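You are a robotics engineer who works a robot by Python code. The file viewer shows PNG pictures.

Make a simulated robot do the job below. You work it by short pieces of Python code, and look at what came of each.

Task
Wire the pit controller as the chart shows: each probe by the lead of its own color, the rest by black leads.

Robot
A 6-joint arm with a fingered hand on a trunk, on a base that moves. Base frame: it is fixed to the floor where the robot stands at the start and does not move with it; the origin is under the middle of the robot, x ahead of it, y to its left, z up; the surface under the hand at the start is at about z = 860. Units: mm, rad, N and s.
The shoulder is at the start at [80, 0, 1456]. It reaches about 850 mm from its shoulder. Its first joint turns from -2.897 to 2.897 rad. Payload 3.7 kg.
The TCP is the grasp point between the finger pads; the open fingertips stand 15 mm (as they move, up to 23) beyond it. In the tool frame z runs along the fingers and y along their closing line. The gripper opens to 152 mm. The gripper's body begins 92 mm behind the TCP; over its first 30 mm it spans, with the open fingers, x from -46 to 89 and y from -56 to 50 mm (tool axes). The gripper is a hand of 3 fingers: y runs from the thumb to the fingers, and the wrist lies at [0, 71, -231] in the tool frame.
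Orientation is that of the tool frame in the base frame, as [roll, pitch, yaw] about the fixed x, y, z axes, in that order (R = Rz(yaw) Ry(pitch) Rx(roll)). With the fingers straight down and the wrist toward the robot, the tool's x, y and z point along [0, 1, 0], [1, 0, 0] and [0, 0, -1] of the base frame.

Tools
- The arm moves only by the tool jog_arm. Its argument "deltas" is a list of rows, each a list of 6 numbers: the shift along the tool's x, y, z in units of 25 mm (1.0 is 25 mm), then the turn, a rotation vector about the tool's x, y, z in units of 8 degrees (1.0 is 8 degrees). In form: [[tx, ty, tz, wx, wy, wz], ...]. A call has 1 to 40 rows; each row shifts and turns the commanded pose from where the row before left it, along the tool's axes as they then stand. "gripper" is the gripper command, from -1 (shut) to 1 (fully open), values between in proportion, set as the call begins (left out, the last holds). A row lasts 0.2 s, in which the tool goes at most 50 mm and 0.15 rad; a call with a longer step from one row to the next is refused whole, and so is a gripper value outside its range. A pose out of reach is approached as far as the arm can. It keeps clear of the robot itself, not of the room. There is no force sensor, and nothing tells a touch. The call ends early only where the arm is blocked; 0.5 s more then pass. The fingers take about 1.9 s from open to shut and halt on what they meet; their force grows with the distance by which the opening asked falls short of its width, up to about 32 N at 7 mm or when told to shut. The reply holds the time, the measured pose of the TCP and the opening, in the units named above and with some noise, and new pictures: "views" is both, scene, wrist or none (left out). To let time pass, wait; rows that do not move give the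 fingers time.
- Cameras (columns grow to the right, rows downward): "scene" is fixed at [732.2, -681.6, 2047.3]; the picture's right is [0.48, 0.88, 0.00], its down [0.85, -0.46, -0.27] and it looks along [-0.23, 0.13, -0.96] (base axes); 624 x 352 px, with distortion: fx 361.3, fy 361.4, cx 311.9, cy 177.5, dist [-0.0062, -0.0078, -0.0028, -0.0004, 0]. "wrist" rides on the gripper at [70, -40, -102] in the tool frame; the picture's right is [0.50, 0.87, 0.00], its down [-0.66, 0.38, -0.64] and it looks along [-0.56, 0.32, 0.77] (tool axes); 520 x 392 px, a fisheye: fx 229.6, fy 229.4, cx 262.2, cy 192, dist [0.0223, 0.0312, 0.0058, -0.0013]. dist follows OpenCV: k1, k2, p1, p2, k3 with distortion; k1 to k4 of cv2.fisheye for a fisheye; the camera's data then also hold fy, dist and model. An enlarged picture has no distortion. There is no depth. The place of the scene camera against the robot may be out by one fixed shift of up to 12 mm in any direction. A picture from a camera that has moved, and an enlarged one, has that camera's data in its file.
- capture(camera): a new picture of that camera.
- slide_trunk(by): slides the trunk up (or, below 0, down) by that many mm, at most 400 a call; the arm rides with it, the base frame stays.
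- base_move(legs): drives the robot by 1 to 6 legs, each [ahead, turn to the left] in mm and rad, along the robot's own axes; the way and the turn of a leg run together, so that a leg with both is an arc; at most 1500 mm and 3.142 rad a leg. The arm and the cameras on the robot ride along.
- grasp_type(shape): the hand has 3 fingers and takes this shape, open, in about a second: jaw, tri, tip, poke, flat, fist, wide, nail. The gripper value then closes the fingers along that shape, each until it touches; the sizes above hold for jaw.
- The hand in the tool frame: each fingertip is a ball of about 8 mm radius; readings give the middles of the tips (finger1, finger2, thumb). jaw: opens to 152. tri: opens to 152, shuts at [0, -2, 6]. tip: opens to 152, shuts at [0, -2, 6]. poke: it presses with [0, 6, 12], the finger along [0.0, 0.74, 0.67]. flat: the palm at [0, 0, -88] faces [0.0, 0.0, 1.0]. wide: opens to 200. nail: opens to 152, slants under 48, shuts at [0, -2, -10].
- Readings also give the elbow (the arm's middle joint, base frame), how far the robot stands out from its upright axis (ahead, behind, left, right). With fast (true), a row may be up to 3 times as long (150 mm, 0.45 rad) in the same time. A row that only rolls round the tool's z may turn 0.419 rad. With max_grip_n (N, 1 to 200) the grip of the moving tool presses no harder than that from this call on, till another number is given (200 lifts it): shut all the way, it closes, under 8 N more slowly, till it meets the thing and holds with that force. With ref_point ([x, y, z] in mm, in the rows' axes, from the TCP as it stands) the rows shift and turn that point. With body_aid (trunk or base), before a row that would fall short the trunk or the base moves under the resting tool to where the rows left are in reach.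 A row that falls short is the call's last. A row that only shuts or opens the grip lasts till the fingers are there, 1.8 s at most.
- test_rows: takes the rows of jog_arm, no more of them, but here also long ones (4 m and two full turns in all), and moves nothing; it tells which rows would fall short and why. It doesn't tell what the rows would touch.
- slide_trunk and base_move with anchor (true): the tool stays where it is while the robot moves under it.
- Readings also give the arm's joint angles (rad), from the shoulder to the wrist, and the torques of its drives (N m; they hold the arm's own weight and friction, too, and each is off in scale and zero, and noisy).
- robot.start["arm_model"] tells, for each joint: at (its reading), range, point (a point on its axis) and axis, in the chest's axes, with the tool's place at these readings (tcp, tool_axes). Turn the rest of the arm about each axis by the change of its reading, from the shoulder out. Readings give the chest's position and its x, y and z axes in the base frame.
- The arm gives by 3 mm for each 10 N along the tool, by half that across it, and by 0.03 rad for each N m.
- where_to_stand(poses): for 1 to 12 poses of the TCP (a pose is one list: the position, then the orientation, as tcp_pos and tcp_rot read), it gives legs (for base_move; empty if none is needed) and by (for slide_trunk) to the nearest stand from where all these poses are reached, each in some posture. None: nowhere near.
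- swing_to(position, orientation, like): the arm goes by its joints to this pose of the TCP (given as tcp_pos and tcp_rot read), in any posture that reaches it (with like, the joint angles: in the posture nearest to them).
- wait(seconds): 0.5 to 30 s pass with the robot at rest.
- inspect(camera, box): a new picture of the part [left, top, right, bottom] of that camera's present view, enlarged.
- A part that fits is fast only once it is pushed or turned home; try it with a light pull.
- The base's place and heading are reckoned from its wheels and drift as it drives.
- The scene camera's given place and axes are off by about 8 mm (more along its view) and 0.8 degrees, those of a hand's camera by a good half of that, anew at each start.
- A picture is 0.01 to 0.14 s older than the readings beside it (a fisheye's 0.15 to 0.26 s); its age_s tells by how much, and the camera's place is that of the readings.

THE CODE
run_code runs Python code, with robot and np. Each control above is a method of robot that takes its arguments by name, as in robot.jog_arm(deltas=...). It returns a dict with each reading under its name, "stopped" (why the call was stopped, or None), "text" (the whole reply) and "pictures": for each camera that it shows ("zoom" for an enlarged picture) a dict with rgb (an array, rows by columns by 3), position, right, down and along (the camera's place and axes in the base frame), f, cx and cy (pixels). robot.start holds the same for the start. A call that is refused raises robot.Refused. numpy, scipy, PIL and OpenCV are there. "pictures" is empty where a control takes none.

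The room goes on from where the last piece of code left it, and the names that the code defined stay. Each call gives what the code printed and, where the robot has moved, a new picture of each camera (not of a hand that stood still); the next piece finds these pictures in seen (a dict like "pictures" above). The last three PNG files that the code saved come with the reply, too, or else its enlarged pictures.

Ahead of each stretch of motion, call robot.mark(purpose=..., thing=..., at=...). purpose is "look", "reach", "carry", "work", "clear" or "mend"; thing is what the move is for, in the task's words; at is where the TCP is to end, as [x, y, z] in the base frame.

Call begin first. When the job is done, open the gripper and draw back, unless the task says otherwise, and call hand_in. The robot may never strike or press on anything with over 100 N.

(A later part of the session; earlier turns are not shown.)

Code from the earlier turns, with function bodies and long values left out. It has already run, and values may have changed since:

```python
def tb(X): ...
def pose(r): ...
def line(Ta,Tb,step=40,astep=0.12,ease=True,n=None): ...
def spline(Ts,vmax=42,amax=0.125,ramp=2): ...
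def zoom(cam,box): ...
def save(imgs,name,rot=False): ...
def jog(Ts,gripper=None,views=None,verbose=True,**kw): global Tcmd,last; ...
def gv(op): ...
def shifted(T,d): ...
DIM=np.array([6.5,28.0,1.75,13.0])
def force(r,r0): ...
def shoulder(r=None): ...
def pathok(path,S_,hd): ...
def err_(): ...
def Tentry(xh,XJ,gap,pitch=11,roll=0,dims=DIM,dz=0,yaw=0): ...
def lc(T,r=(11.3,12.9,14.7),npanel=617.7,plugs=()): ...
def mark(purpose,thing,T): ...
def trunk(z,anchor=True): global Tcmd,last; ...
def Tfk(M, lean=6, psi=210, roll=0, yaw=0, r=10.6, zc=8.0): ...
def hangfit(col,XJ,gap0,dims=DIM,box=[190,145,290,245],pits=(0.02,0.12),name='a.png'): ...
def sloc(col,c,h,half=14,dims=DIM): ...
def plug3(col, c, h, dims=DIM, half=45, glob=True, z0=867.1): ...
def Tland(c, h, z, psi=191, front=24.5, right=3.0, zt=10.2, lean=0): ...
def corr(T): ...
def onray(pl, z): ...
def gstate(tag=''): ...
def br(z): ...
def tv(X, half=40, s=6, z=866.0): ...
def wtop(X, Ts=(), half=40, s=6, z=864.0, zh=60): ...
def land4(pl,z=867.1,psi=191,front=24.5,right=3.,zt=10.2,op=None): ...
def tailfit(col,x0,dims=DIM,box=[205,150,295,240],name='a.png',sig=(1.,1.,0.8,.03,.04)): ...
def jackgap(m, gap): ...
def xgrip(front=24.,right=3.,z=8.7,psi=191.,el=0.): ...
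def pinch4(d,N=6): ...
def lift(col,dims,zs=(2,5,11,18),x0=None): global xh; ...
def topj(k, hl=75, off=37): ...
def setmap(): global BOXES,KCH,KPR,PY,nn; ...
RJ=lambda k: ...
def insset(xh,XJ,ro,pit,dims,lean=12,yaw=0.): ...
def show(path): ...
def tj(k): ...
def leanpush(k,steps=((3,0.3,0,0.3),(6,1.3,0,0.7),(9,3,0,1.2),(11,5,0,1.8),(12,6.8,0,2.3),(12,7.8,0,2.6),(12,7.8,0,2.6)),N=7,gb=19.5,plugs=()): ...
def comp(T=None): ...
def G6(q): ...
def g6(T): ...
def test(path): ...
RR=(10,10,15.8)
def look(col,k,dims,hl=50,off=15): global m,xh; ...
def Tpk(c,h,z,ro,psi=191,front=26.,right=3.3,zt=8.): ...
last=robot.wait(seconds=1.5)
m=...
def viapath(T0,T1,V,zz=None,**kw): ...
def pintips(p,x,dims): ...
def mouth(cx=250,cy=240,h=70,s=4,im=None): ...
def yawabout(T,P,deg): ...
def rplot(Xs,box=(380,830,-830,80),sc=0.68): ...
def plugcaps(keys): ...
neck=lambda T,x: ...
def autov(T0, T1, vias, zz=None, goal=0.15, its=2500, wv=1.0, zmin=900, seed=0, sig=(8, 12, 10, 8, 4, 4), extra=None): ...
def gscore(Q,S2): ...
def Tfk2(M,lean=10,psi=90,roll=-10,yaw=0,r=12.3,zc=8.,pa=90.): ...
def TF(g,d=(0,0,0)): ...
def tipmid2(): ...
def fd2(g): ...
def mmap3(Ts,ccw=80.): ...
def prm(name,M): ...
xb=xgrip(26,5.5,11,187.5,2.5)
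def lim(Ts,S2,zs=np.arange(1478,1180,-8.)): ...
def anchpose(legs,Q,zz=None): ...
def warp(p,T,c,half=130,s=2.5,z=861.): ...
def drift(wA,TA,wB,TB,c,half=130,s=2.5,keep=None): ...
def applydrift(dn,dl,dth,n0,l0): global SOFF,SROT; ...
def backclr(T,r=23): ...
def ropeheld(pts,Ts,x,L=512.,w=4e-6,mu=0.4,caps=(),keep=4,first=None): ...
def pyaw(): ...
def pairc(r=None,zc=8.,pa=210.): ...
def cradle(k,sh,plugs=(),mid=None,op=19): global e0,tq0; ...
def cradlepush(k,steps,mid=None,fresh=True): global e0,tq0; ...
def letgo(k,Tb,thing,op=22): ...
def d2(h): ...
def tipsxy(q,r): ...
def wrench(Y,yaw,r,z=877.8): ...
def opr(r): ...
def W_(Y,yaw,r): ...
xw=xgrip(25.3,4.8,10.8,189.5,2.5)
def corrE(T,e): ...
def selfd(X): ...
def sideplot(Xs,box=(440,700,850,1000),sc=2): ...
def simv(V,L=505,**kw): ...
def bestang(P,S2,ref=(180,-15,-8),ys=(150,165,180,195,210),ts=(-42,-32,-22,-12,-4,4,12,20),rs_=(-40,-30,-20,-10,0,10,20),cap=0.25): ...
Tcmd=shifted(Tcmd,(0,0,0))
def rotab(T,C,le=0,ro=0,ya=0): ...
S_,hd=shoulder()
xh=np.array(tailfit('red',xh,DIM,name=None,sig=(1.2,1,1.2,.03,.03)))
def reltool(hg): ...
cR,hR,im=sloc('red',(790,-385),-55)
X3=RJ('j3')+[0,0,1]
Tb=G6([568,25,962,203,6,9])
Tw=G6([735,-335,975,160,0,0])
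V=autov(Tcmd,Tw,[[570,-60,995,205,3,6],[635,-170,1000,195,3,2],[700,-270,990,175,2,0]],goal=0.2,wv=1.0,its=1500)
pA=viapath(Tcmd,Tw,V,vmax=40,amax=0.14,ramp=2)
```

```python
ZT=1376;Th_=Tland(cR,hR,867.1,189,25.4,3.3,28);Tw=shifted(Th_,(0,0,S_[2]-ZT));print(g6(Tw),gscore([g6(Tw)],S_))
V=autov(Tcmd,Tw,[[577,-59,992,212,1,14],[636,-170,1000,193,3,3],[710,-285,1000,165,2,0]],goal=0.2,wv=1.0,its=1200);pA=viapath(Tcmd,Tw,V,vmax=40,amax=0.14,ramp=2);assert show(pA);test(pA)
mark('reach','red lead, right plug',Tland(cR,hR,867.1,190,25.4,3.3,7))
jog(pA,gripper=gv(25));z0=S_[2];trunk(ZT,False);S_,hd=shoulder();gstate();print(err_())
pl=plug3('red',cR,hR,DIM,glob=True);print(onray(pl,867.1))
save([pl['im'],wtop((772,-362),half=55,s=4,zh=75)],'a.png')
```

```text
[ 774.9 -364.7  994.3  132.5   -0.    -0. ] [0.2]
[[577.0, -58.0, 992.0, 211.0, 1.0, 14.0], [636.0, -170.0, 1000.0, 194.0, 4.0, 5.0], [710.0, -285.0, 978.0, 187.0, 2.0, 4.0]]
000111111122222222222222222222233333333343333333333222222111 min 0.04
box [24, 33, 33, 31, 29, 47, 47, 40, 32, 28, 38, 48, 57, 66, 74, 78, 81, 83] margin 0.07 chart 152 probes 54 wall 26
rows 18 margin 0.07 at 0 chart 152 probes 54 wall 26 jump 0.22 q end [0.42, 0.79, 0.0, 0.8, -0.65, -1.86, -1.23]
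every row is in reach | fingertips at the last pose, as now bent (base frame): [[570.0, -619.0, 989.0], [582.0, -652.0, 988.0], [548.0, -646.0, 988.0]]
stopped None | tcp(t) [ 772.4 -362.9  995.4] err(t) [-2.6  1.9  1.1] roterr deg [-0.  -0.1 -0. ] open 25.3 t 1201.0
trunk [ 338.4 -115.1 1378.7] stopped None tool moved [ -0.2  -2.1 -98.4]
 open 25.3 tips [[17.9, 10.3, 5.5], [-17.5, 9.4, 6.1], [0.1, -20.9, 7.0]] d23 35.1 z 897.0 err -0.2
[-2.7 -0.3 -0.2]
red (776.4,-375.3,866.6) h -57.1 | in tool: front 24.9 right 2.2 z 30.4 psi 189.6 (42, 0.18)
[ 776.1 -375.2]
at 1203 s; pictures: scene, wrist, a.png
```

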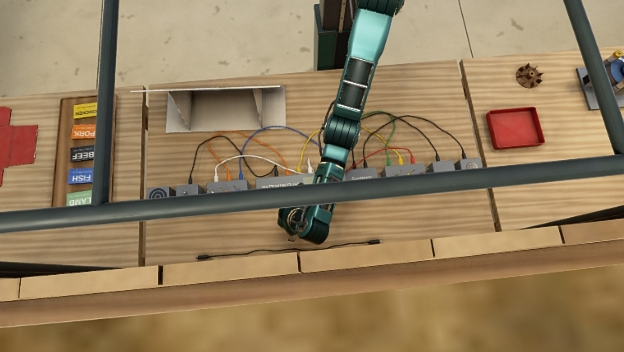

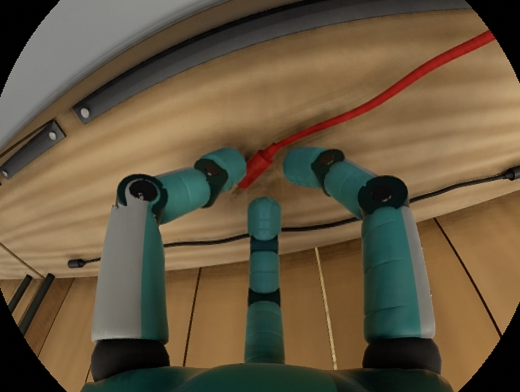

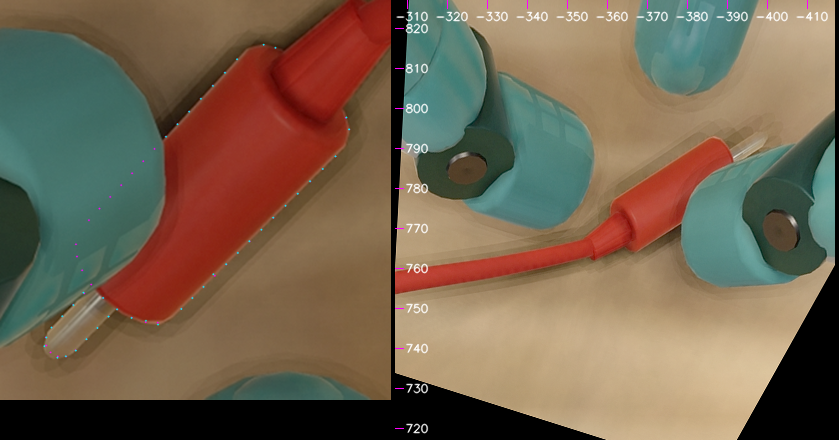

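```python
tq0=last['joint torques'];e0=err_()
land4(pl,867.1,psi=189,front=25.6,right=3.5,zt=6.3,op=22);print(force(last,tq0),err_()-e0);gstate()
xg=tailfit('red',xgrip(25.4,3.5,8,189,0),DIM,name='a.png',sig=(1.5,1.5,2.5,.05,.04))
```

```text
rows 4 margin 0.19 at 0 chart 165 probes 156 wall 24 jump 0.07 q end [0.42, 0.83, 0.0, 0.61, -0.63, -1.75, -1.13]
stopped None | tcp(t) [ 772.8 -362.2  875.8] err(t) [-2.7  1.1  2.2] roterr deg [-0.1 -0.2  0.1] open 21.6 t 1204.0
[-0.  -0.  -3.2] [0.1 1.4 2.4]
 open 21.6 tips [[15.3, 8.7, 6.1], [-17.5, 9.4, 6.1], [1.0, -19.3, 6.5]] d23 34.1 z 875.8 err 2.2
front 25.5 right 4.3 z 8.3 psi 187.2 el 2.9 (42, 0.23) tip [-37.7  -9.1   8.9]
at 1204 s; pictures: scene, wrist, a.png
```

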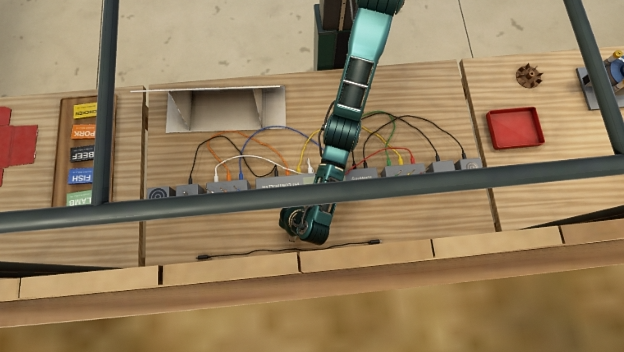

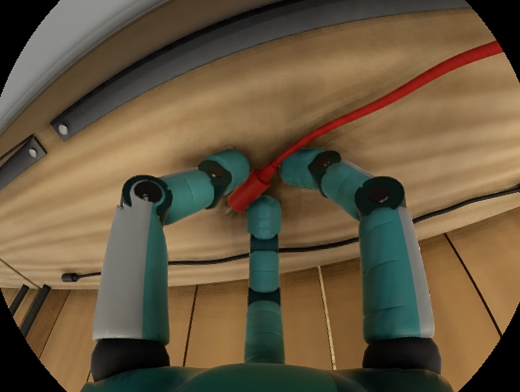

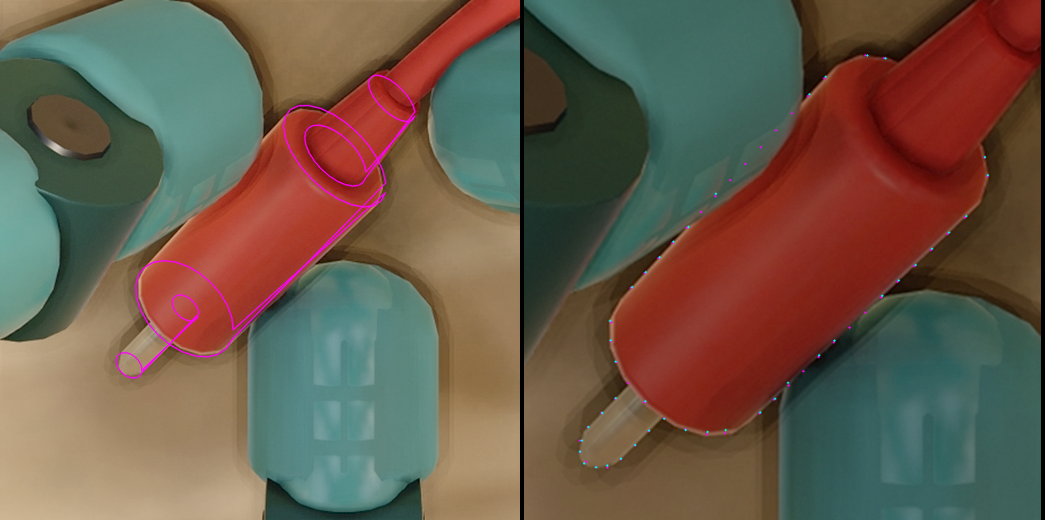

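```python
T1=yawabout(shifted(Tcmd,(0,0,0.1)),tb(pose(last)[:3,3]),2.0);Tcmd0=Tcmd.copy();jog([T1],verbose=False)
pinch4([0,0,0.2]);XJ=RJ('j3')+[0,0,1];RO=4;print(XJ);mark('carry','red lead, right plug',Tentry(xw,XJ,0,4,RO,DIM));lift('red',DIM,zs=(2,5,10,15),x0=xgrip(25.5,4.8,9.8,189,3))
xh=np.array(tailfit('red',xh,DIM,name=None,sig=(1.2,1,1.2,.03,.03)))
Tp=Tentry(xh,XJ,11,4.5,RO,DIM);print(g6(Tp))
V=[[765,-365,945,155,3,0],[705,-365,982,178,7,0],[615,-375,985,186,6,0],[530,-385,965,187,-3,-3],[525,-315,935,188,0,1]]
V=autov(Tcmd,Tp,V,goal=0.16,wv=1.5,its=2000)
pA=viapath(Tcmd,Tp,V,vmax=26,ramp=2);m_,cc,cp,cw,q,j=pathok(pA,S_,hd);print(m_.round(2).tolist(),q[:,1].round(2).tolist(),j);test(pA);print(pintips(pA,xh,DIM).round(0).tolist())
capsL=plugcaps(['j6','j5','j4','j2','j1','P','A','green','yellow','red'])+[((670,l_,936),(670,l_,1030),5) for l_ in(-43,-6,31)]
o=ropeheld([(585,39,900),(560,30,899),(545,-10,897),(560,-80,903),(595,-140,920),(625,-185,939),(685,-250,939),(725,-305,900),neck(Tcmd,xh)],[Tcmd]+pA,xh,L=505,w=1e-5,mu=0.6,caps=capsL,keep=6,first=(1,0,0))
save([rplot(o,box=(400,820,-480,100),sc=1.1)],'c.png')
```

```text
shut open 14.2 tips [[10.0, 5.9, 4.8], [-12.0, 7.0, 4.9], [-0.4, -16.6, 6.2]] d23 26.3 z 875.8 err 1.9
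[-0.2  0.4 -2.1]
[ 622.  -268.1  901.3]
rows 4 margin 0.20 at 3 chart 165 probes 157 wall 26 jump 0.03 q end [0.41, 0.79, 0.0, 0.74, -0.65, -1.81, -1.22]
up open 13.4 tips [[8.3, 4.2, 3.3], [-11.3, 6.0, 5.0], [-0.2, -16.2, 6.4]] d23 24.9 z 889.7 err 0.8
front 27.6 right 5.4 z 9.8 psi 188.4 el 3.9 (10, 0.14) tip [-39.3 -11.2  10.7]
front 27.4 right 5.7 z 9.0 psi 185.2 el 1.5 (25, 0.29) tip [-39.7  -9.3   9.3]
[ 569.8 -262.8  906.7  185.2    6.     4. ]
[[765.0, -365.0, 945.0, 154.0, 4.0, -1.0], [705.0, -365.0, 982.0, 170.0, 6.0, 0.0], [615.0, -375.0, 984.0, 177.0, 5.0, -1.0], [530.0, -367.0, 965.0, 185.0, 0.0, -1.0], [525.0, -315.0, 935.0, 188.0, 1.0, 1.0]]
111111111111111111111111111111111112222222222222222222222222 min 0.16
box [41, 44, 52, 53, 48, 36, 31, 31, 31, 32, 35, 33, 33, 44, 48, 48, 49, 40, 23, 10, 4] margin 0.16 chart 48 probes 126 wall 30
[0.18, 0.17, 0.17, 0.17, 0.18, 0.17, 0.17, 0.17, 0.18, 0.18, 0.19, 0.2, 0.22, 0.25, 0.24, 0.22, 0.21, 0.23, 0.25, 0.25, 0.26] [0.76, 0.71, 0.65, 0.6, 0.54, 0.48, 0.42, 0.36, 0.31, 0.26, 0.21, 0.16, 0.11, 0.05, -0.02, -0.08, -0.14, -0.17, -0.17, -0.17, -0.16] 0.18564447439182052
every row is in reach | fingertips at the last pose, as now bent (base frame): [[412.0, -457.0, 904.0], [431.0, -462.0, 904.0], [414.0, -480.0, 899.0]]
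[[798.0, -398.0, 886.0], [799.0, -396.0, 899.0], [800.0, -394.0, 918.0], [798.0, -391.0, 936.0], [787.0, -387.0, 955.0], [768.0, -384.0, 969.0], [746.0, -381.0, 976.0], [722.0, -382.0, 978.0], [698.0, -384.0, 978.0], [674.0, -387.0, 978.0], [650.0, -386.0, 978.0], [626.0, -384.0, 975.0], [602.0, -381.0, 970.0], [578.0, -377.0, 961.0], [568.0, -361.0, 947.0], [566.0, -338.0, 936.0], [566.0, -316.0, 925.0], [575.0, -296.0, 914.0], [591.0, -280.0, 907.0], [604.0, -272.0, 903.0], [611.0, -268.0, 901.0]]
tension at the far end in cord-mm: max -13 min -64
at 1207 s; pictures: scene, wrist, b.png, a.png, c.png
```

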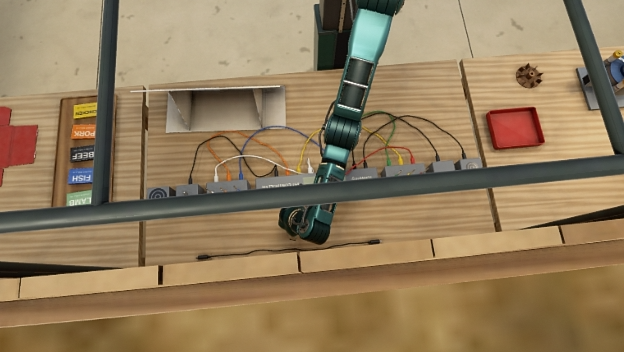

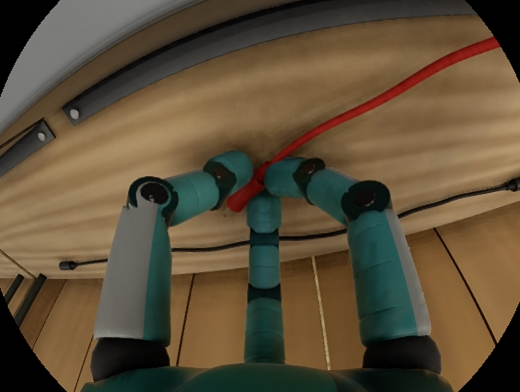

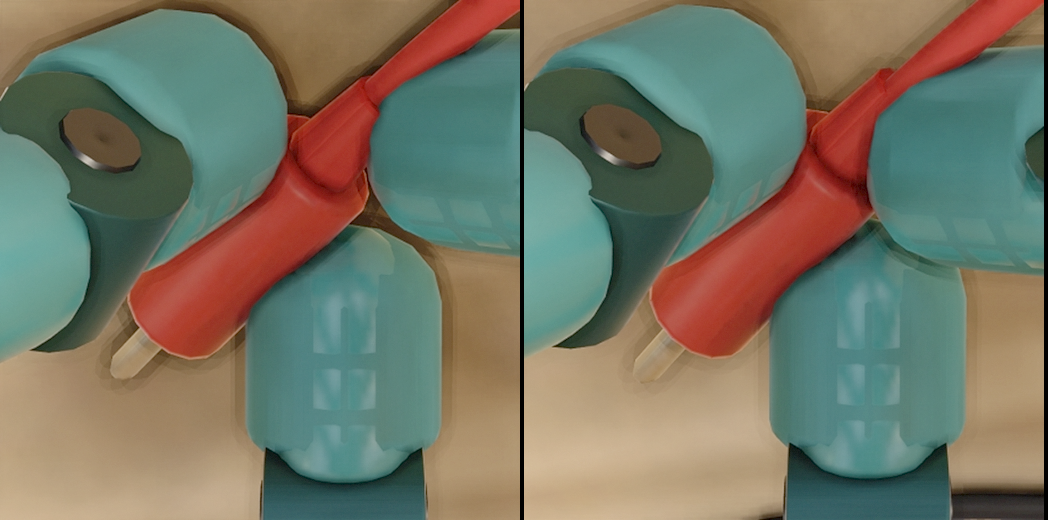

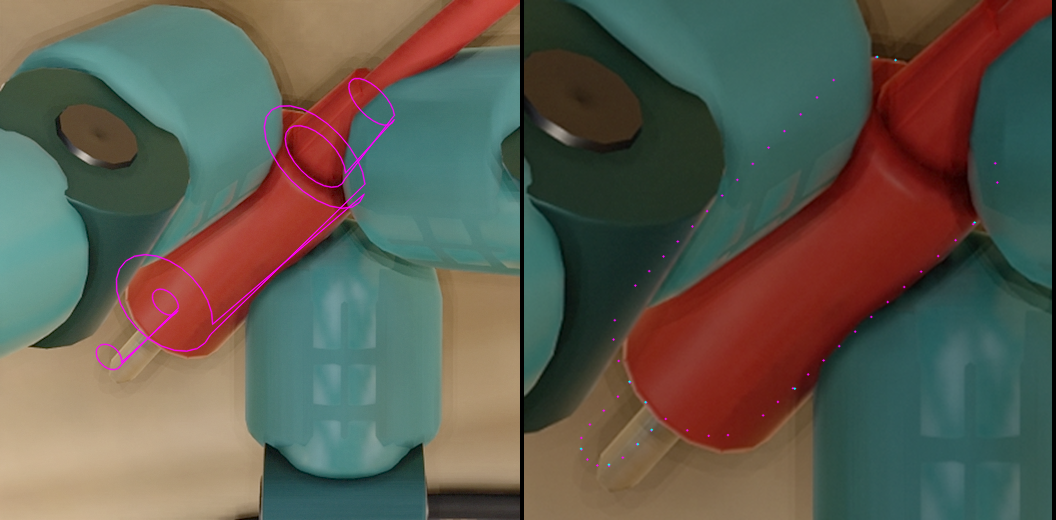

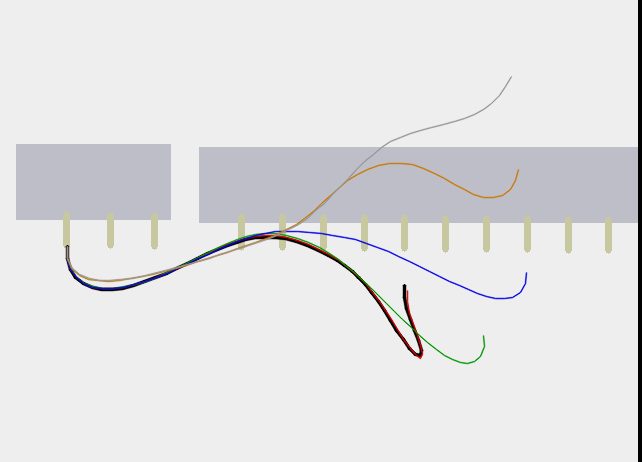

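```python
k_=int(np.argmin([np.linalg.norm(g6(T)[:2]-[525,-335]) for T in pA]));p1=spline([Tcmd.copy()]+pA[:k_+1],vmax=24,ramp=2);assert show(p1)
jog(p1,gripper=gv(7.5),max_grip_n=7);gstate()
x2=tailfit('red',xh,DIM,name='b.png',sig=(1.2,1,1.2,.03,.03))
save([br(zoom('scene',[270,110,430,225]))],'a.png')
```

```text
rows 18 margin 0.16 at 6 chart 48 probes 125 wall 30 jump 0.18 q end [0.73, -0.08, -0.0, 2.35, -0.45, -1.69, -2.59]
stopped None | tcp(t) [ 523.4 -334.1  947.8] err(t) [-2.3  0.1  3. ] roterr deg [ 0.   0.2 -0.1] open 13.3 t 1211.0
 open 13.3 tips [[6.7, 4.0, 3.2], [-9.8, 5.7, 5.1], [-0.2, -16.2, 6.4]] d23 23.9 z 947.8 err 3.0
front 28.4 right 6.6 z 9.0 psi 184.5 el -2.7 (21, 0.43) tip [-40.8  -9.8   8.4]
at 1212 s; pictures: scene, wrist, b.png, a.png
```

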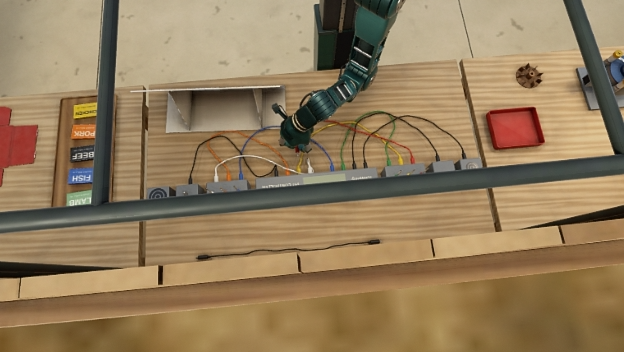

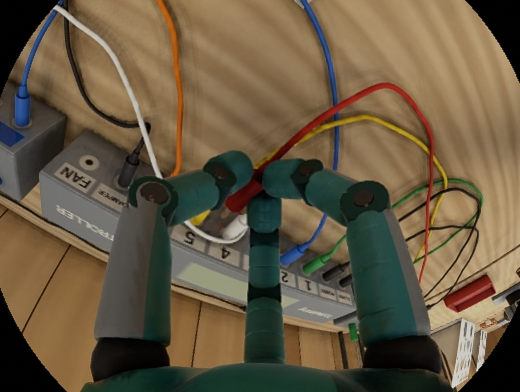

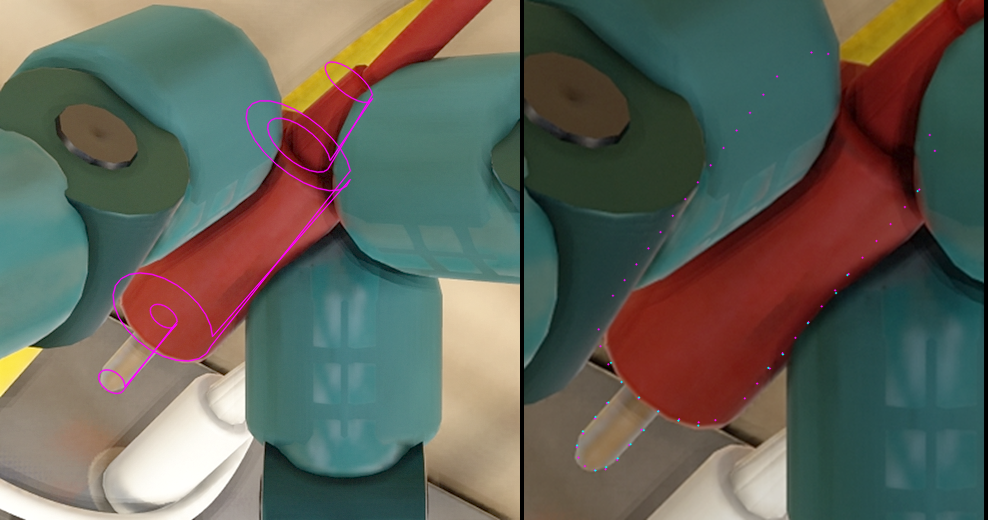

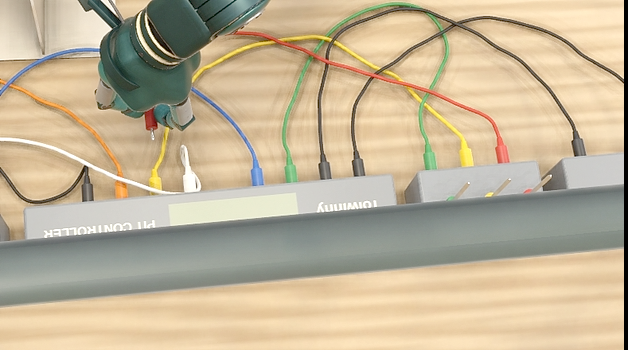

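```python
res=[]
for x0 in (xgrip(28,5,9,186,2),xgrip(28.5,5,8.5,183,4),xgrip(28,4,10,184,0)):
    y=tailfit('red',x0,DIM,name='t%d.png'%len(res),sig=(1.0,1,1.2,.03,.03));res.append(y)
```

```text
front 27.3 right 5.8 z 7.7 psi 186.4 el -0.5 (23, 0.42) tip [-39.4 -10.3   7.5]
front 29.1 right 6.5 z 10.3 psi 183.5 el 0.5 (17, 0.49) tip [-41.6  -9.1  10.4]
front 30.2 right 5.4 z 10.8 psi 185.3 el -3.1 (25, 0.53) tip [-42.5  -9.3  10.1]
at 1212 s; pictures: t0.png, t1.png, t2.png
```

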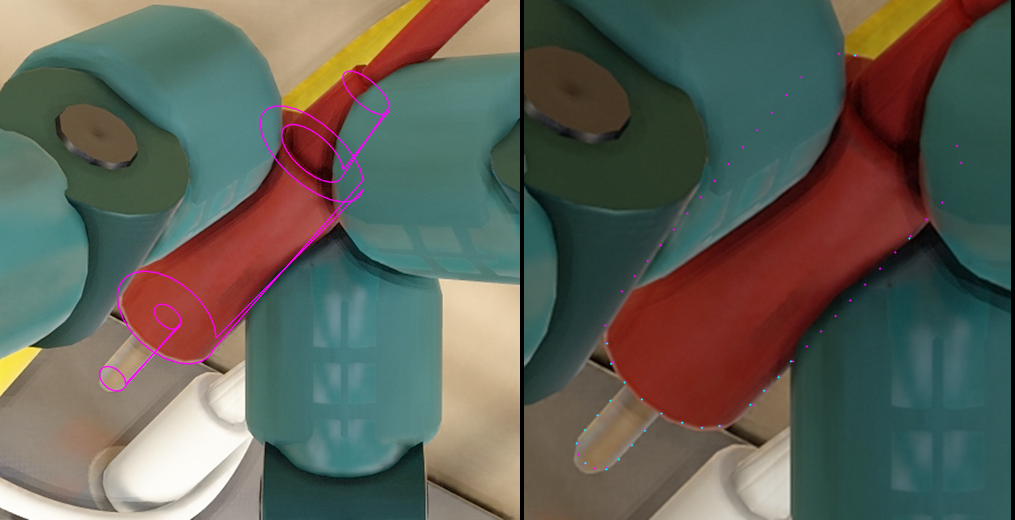

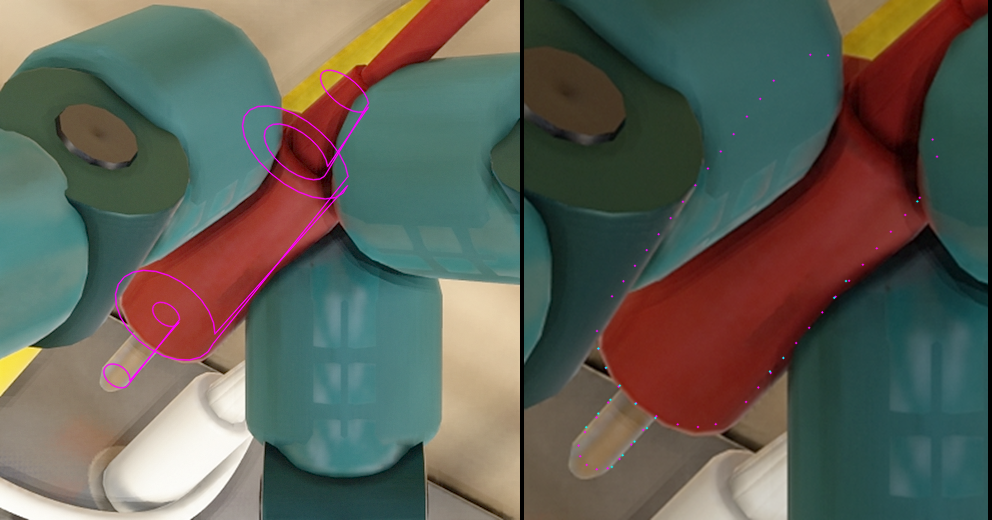

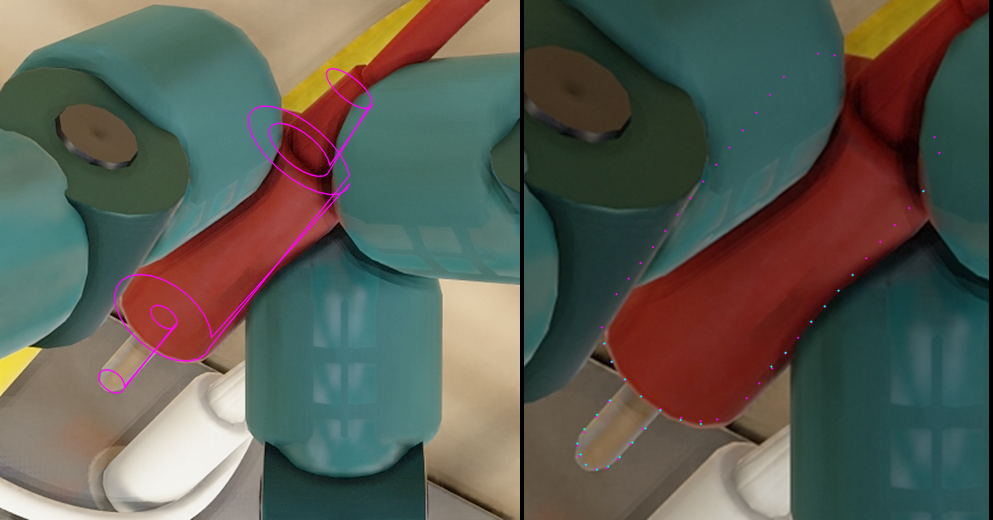

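```python
xh=np.array(xgrip(27.6,5.5,8.2,186.5,0));PL=(RJ('j4')[1],RJ('j2')[1]);RO=3
Tp=corr(Tentry(xh,XJ,12,4.5,RO,DIM));p2=spline([Tcmd.copy()]+[G6([528,-300,930,188,1,1]),G6([550,-272,913,187,3,2])]+[Tp],vmax=18,ramp=2);assert show(p2);test(p2);print(pintips(p2,xh,DIM).round(0).tolist())
jog(p2,gripper=gv(7.5),max_grip_n=7);gstate()
look('red','j3',DIM,off=0)
```

```text
rows 8 margin 0.21 at 2 chart 53 probes 177 wall 291 jump 0.07 q end [0.44, -0.16, -0.0, 2.25, -0.52, -1.65, -2.22]
every row is in reach | fingertips at the last pose, as now bent (base frame): [[414.0, -459.0, 901.0], [431.0, -462.0, 901.0], [415.0, -482.0, 897.0]]
[[566.0, -334.0, 935.0], [567.0, -323.0, 931.0], [568.0, -307.0, 924.0], [574.0, -293.0, 917.0], [584.0, -282.0, 910.0], [597.0, -273.0, 904.0], [607.0, -269.0, 900.0], [612.0, -268.0, 898.0]]
stopped None | tcp(t) [ 568.6 -262.4  904.9] err(t) [-2.5  0.6  1.3] roterr deg [ 0.3 -0.2 -0.2] open 13.3 t 1214.1
 open 13.3 tips [[6.7, 4.0, 3.2], [-9.8, 5.7, 5.1], [-0.2, -16.2, 6.4]] d23 23.9 z 904.9 err 1.3
front 28.3 right 5.3 z 8.3 psi 187.0 el -3.1 (24, 0.22) tip [-40.3 -10.3   7.6]
front [-27.4  -8.7   8.3] psi 187.0 el -3.1 tip [-40.3 -10.3   7.6] (26, 0.35)
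jack [ 622.2 -267.3  901.4] (60, 30, 0.25) tip-jack [-11.8  -0.6  -0.9] plug yaw -1.0 pitch 7.9
[ 568.6 -262.4  904.9] [-2.5  0.6  1.3]
at 1214 s; pictures: scene, wrist, a.png, b.png
```

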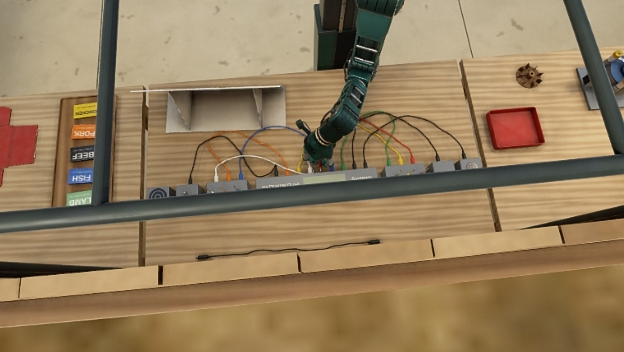

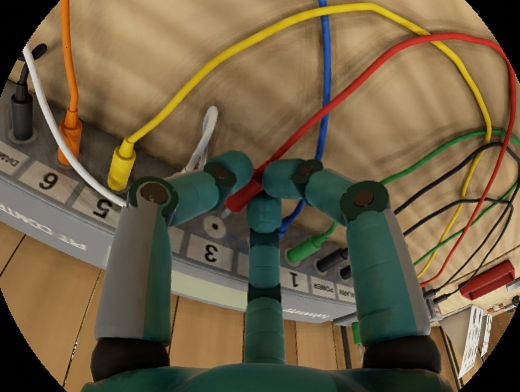

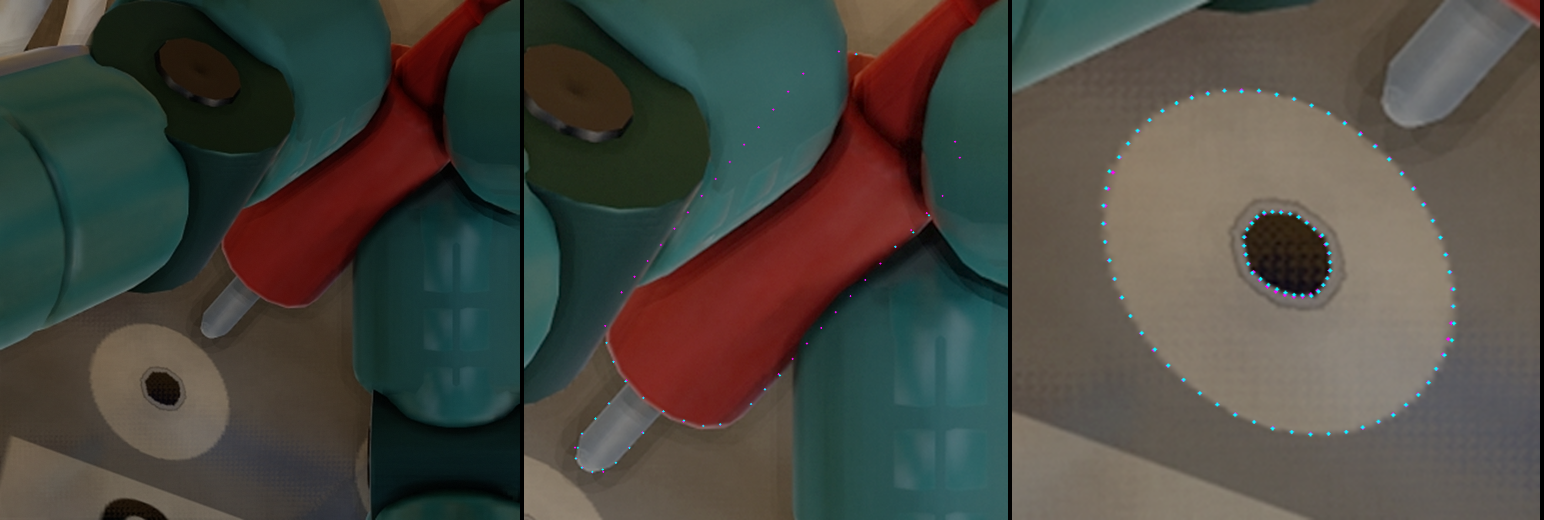

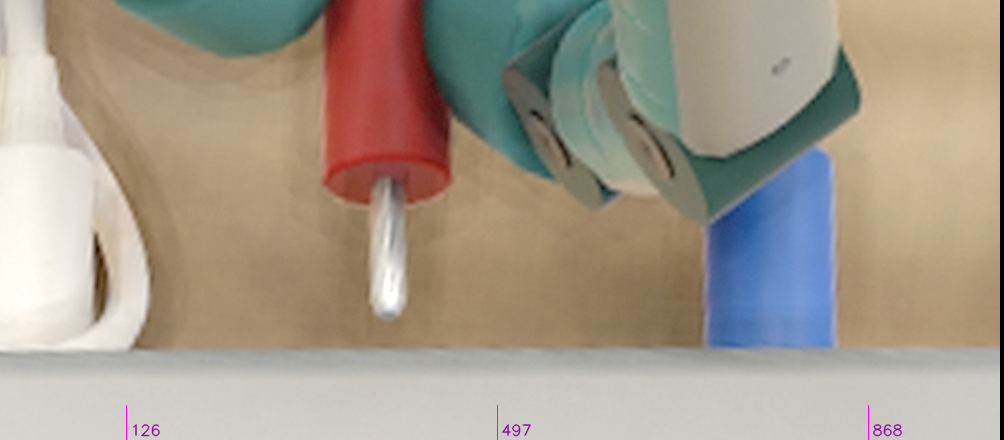

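```python
XJ=jackgap(m,13.0)
Tq=corr(Tentry(xh,XJ,3.5,5,RO,DIM,yaw=0.3));path=line(Tcmd,Tq,step=4);assert show(path);print(lc(Tentry(xh,XJ,3.5,5,RO,DIM),r=RR,npanel=XJ[0],plugs=PL))
mark('work','red lead plug in jack 3',Tentry(xh,XJ,-13,4,RO,DIM))
jog(path,gripper=gv(7.5),max_grip_n=7);look('red','j3',DIM,off=0)
```

```text
ray [ 0.8  0.3 -0.6] jack [ 623.3 -266.8  900.5] tip-jack [-13.  -1.  -0.]
rows 3 margin 0.28 at 0 chart 121 probes 167 wall 276 jump 0.02 q end [0.4, -0.1, -0.0, 2.21, -0.55, -1.7, -2.25]
[ 2.7 32.1 11.   9.8]
stopped None | tcp(t) [ 578.9 -261.5  907.9] err(t) [-1.9  1.1  2.2] roterr deg [ 0.4 -0.1  0.1] open 13.3 t 1214.9
front 27.9 right 5.5 z 8.0 psi 187.0 el -3.1 (26, 0.35) tip [-39.9 -10.5   7.3]
front [-27.1  -8.9   8. ] psi 187.0 el -3.1 tip [-39.9 -10.5   7.3] (24, 0.23)
jack [ 621.7 -267.3  903.9] (48, 30, 0.27) tip-jack [-1.6  1.1 -2.3] plug yaw 0.3 pitch 4.9
[ 578.9 -261.5  907.9] [-1.9  1.1  2.2]
at 1215 s; pictures: scene, wrist, a.png, b.png
```

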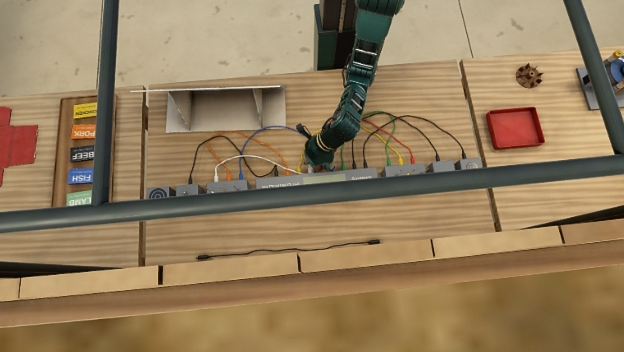

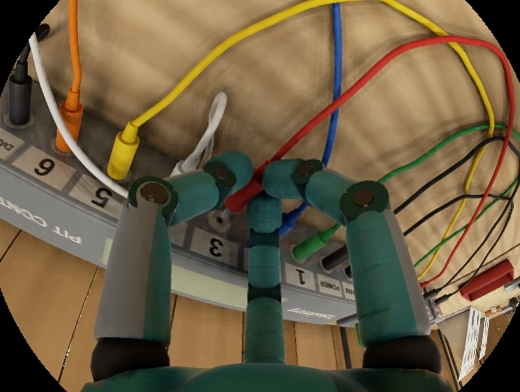

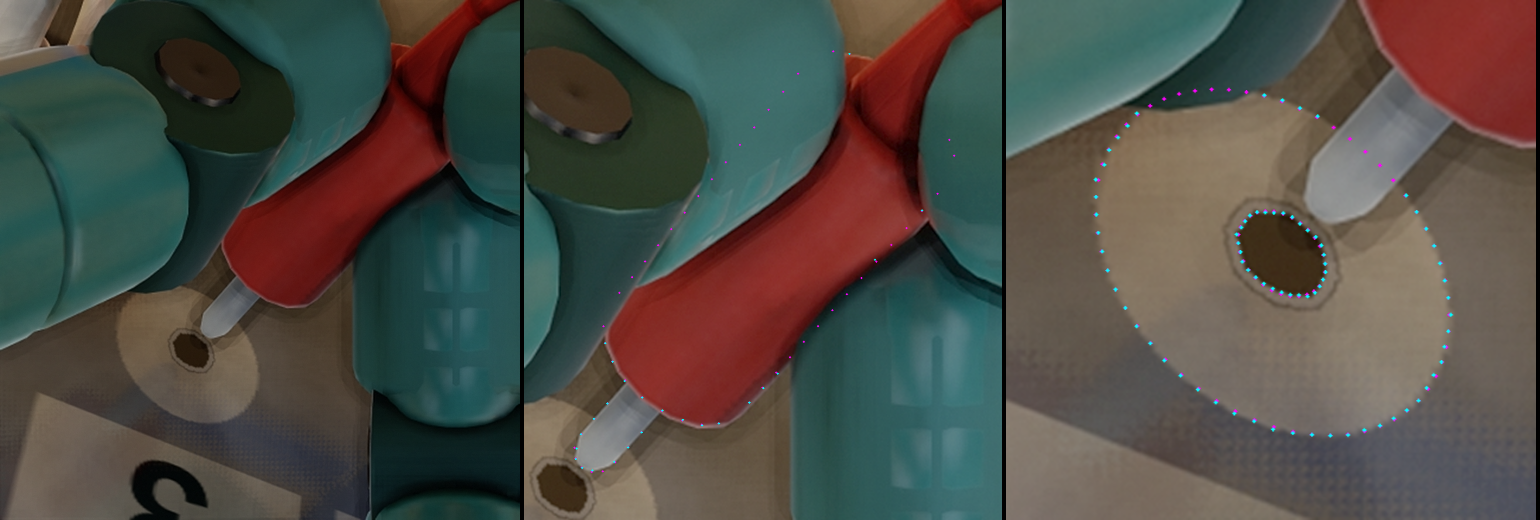

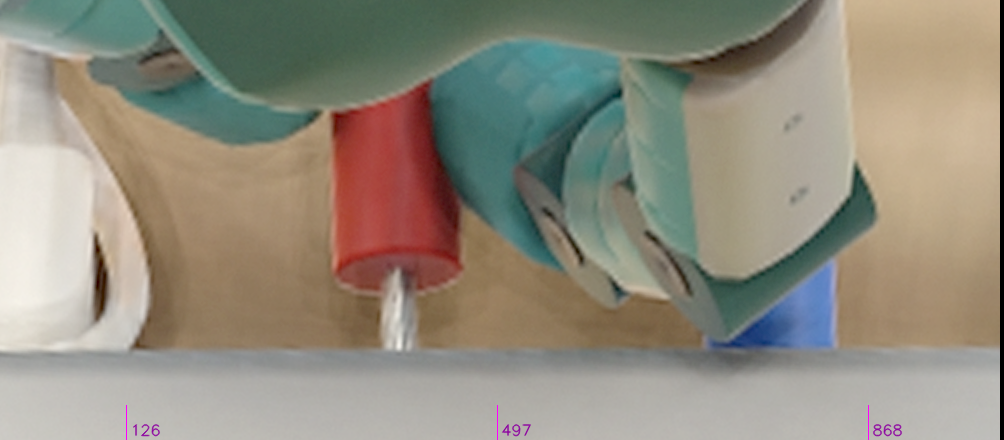

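```python
XJ=jackgap(m,4.0);print((comp()*100).round(0))
tq0=last['joint torques'];e0=err_();i0=tj('j3')
path=[corr(Tentry(xh,XJ,g,pt,RO,DIM,yaw=0.3)) for g,pt in((3.2,6.5),(2,7.7),(0.5,8),(-1.2,8),(-3.0,8))];assert show(path);print([lc(shifted(T,e0),r=(8,11.3,16.2),npanel=XJ[0],plugs=PL).round(1).tolist() for T in path])
jog(path,verbose=False);print('F',force(last,tq0),'err',err_()-e0);gstate()
save([br(zoom('wrist',[195,160,275,240]))[:484],i0,tj('j3')],'a.png');save([mouth()],'c.png')
```

```text
ray [ 0.7  0.3 -0.6] jack [ 624.1 -266.2  901.7] tip-jack [-4.  -0.1 -0.1]
[[ 58. -15.   8.]
 [-15.  41. -11.]
 [  8. -11.   3.]]
rows 5 margin 0.29 at 1 chart 127 probes 168 wall 275 jump 0.02 q end [0.4, -0.12, -0.0, 2.21, -0.53, -1.65, -2.21]
[[2.7, 32.0, 11.1, 8.3], [2.3, 31.2, 10.2, 7.9], [1.2, 31.0, 9.4, 7.6], [-0.2, 31.0, 8.7, 7.6], [-1.8, 31.0, 8.1, 7.6]]
F [3.7 0.7 3.6] err [-2.4  0.2 -0.3]
 open 13.3 tips [[6.7, 4.0, 3.2], [-9.8, 5.7, 5.1], [-0.2, -16.2, 6.4]] d23 23.9 z 905.4 err 1.8
at 1216 s; pictures: scene, wrist, a.png, c.png
```

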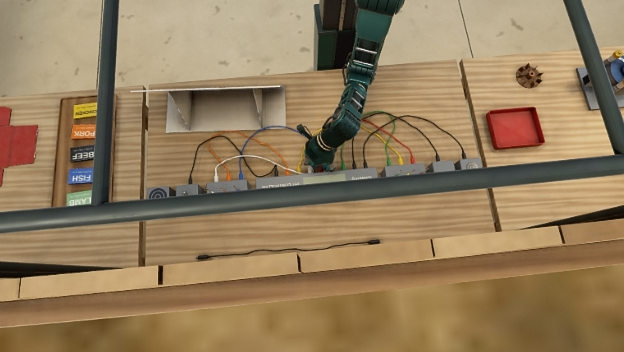

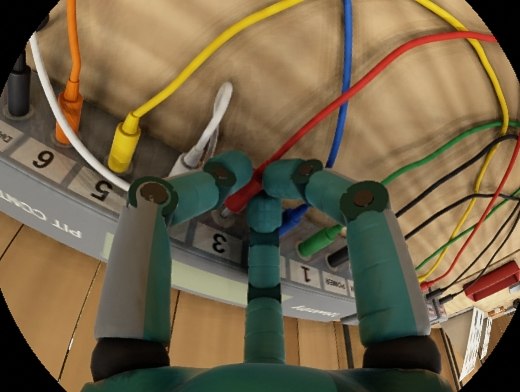

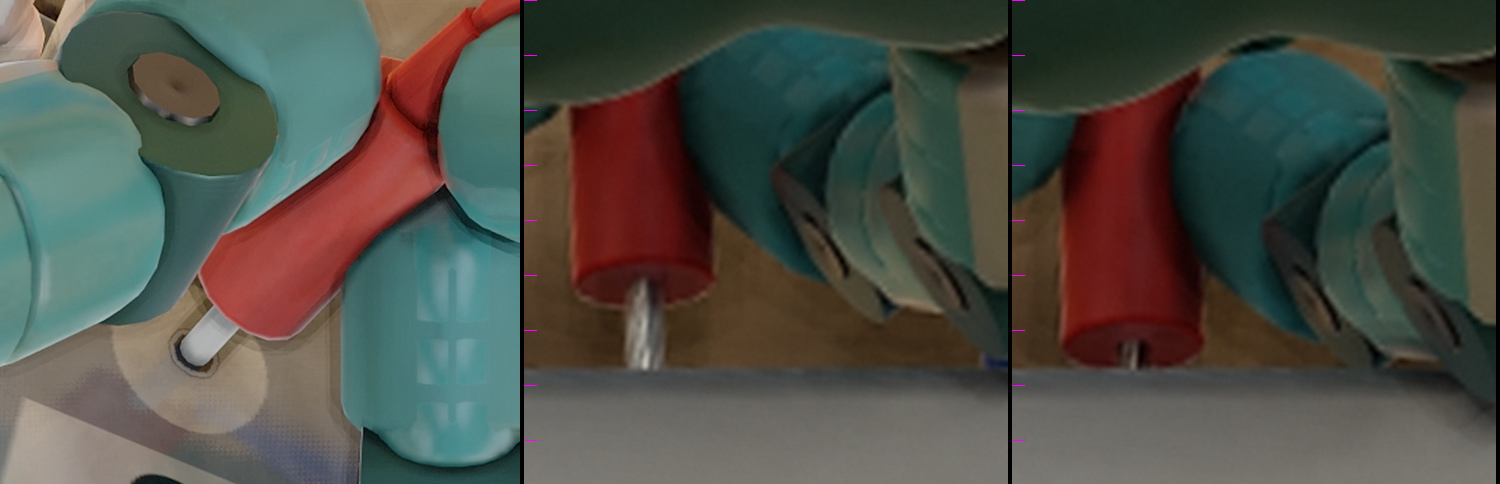

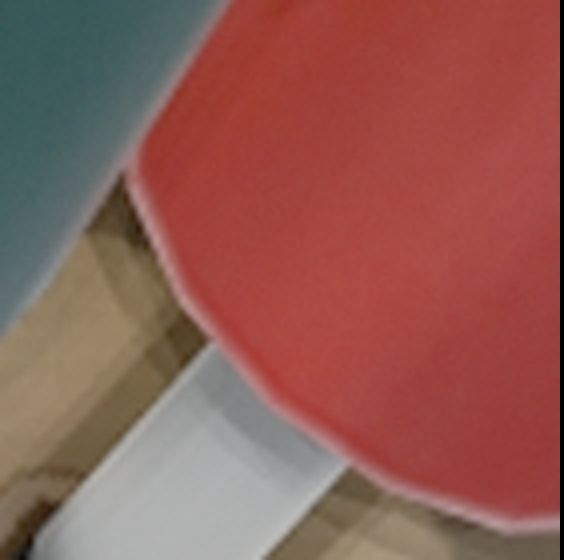

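```python
leanpush('j3',steps=((3,1.2,0,0.5),(6,2.7,-0.1,1.1),(9,4.4,-0.3,1.7),(12,6.3,-0.6,2.3),(14,8.2,-0.9,2.8),(15,9.8,-1.2,3.2),(15,9.8,-1.2,3.2)),gb=22,plugs=PL)
hg=hangfit('red',XJ,7.5,DIM,pits=(0.03,0.1),box=[205,140,300,235],name='b.png');reltool(hg)
```

```text
rows 7 margin 0.15 at 5 chart 126 probes 173 wall 280 jump 0.06 q end [0.5, -0.27, -0.0, 2.29, -0.41, -1.37, -2.08]
F [11.7 -2.4  2.1] err [-6.6  0.5 -2.5] [ 7.8 27.7  7.9  9.5]
 open 13.7 tips [[8.0, 4.9, 3.5], [-8.9, 4.7, 4.2], [0.5, -16.3, 6.5]] d23 23.1 z 904.4 err -0.3
hole [ 623.9 -268.   900.8] gap 9.7 yaw 1.1 pitch 7.4 rear [ 586.5 -268.7  895.9] (13, 0.83)
in tool: front 24.6 right 7.3 psi 185.6 el 11.7 contact z 9.4 [ 586.8 -261.7  904.4  187.1   19.1    2.9]
at 1218 s; pictures: scene, wrist, a.png, b.png
```

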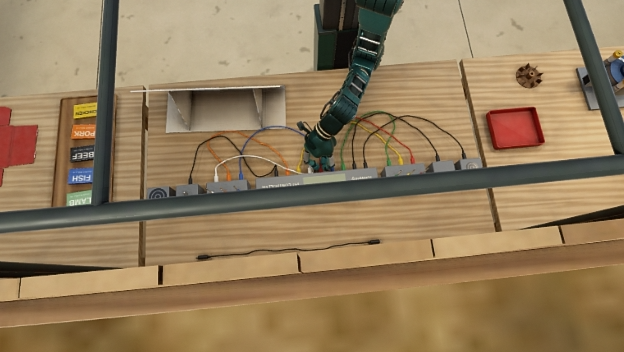

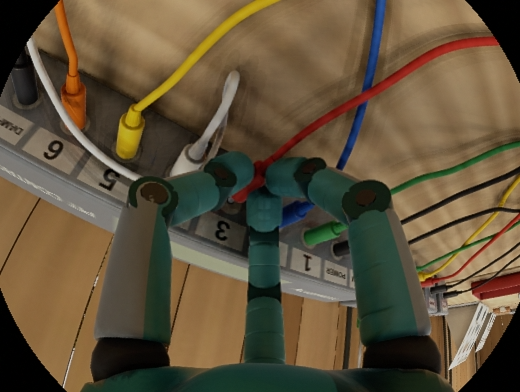

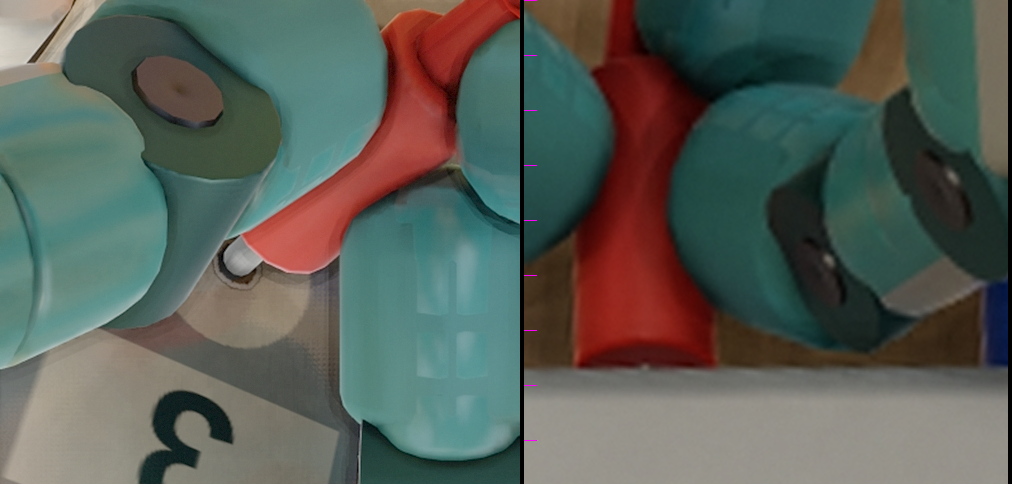

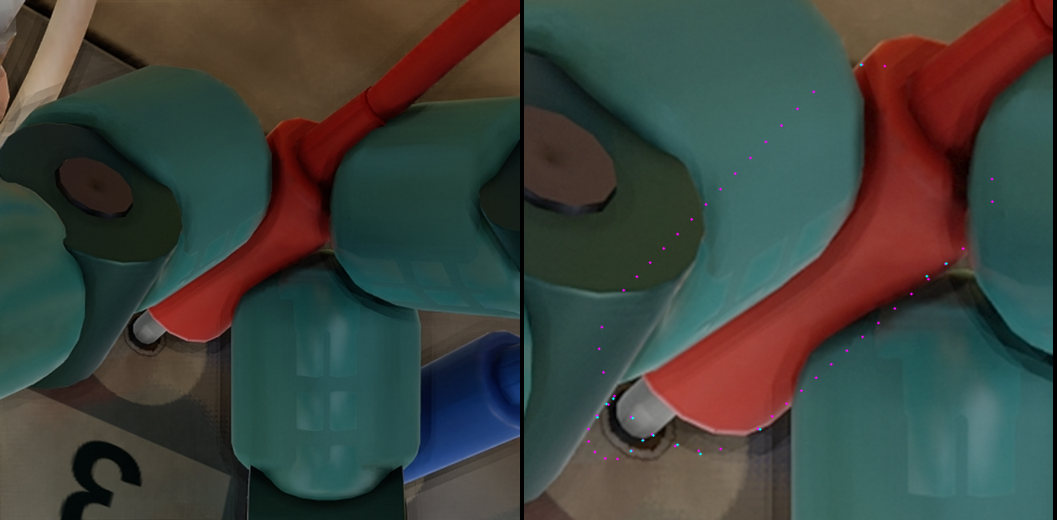

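```python
e=err_();T0=Tcmd.copy();Hc=XJ-e+[1.5,0,0]
path=[shifted(rotab(T0,Hc,le),d) for le,d in((0,(-2.5,0.5,-0.3)),(-2,(-4,0.8,-0.6)),(-4.5,(-4,0.8,-0.4)),(-7,(-3.7,0.8,0.2)),(-7,(-3,0.7,0.9)),(-7,(-3,0.7,0.9)))]
assert show(path);print([lc(shifted(T,[-3.5,1.5,1.2]),r=(9,10,16.3),npanel=XJ[0],plugs=PL).round(1).tolist() for T in path])
jog(path,gripper=gv(7.5),max_grip_n=7,verbose=False);print('F',force(last,tq0),'err',err_()-e0,g6(pose(last)));gstate()
save([br(zoom('wrist',[195,145,290,240]))[:484],tj('j3')],'a.png')
```

```text
rows 6 margin 0.14 at 0 chart 125 probes 182 wall 282 jump 0.06 q end [0.44, -0.19, -0.0, 2.27, -0.47, -1.53, -2.14]
[[6.2, 29.2, 7.9, 9.5], [6.5, 30.4, 9.1, 9.4], [5.2, 32.6, 10.2, 9.9], [3.9, 35.1, 11.6, 10.4], [3.5, 35.8, 11.7, 10.7], [3.5, 35.8, 11.7, 10.7]]
F [ 3.8 -0.6  1.6] err [-1.4  0.6 -1.3] [ 589.6 -260.9  911.2  186.7   12.7    2.8]
 open 12.0 tips [[8.0, 4.9, 3.5], [-8.9, 4.7, 4.2], [-0.1, -15.8, 6.3]] d23 22.4 z 911.2 err 0.9
at 1220 s; pictures: scene, wrist, a.png
```

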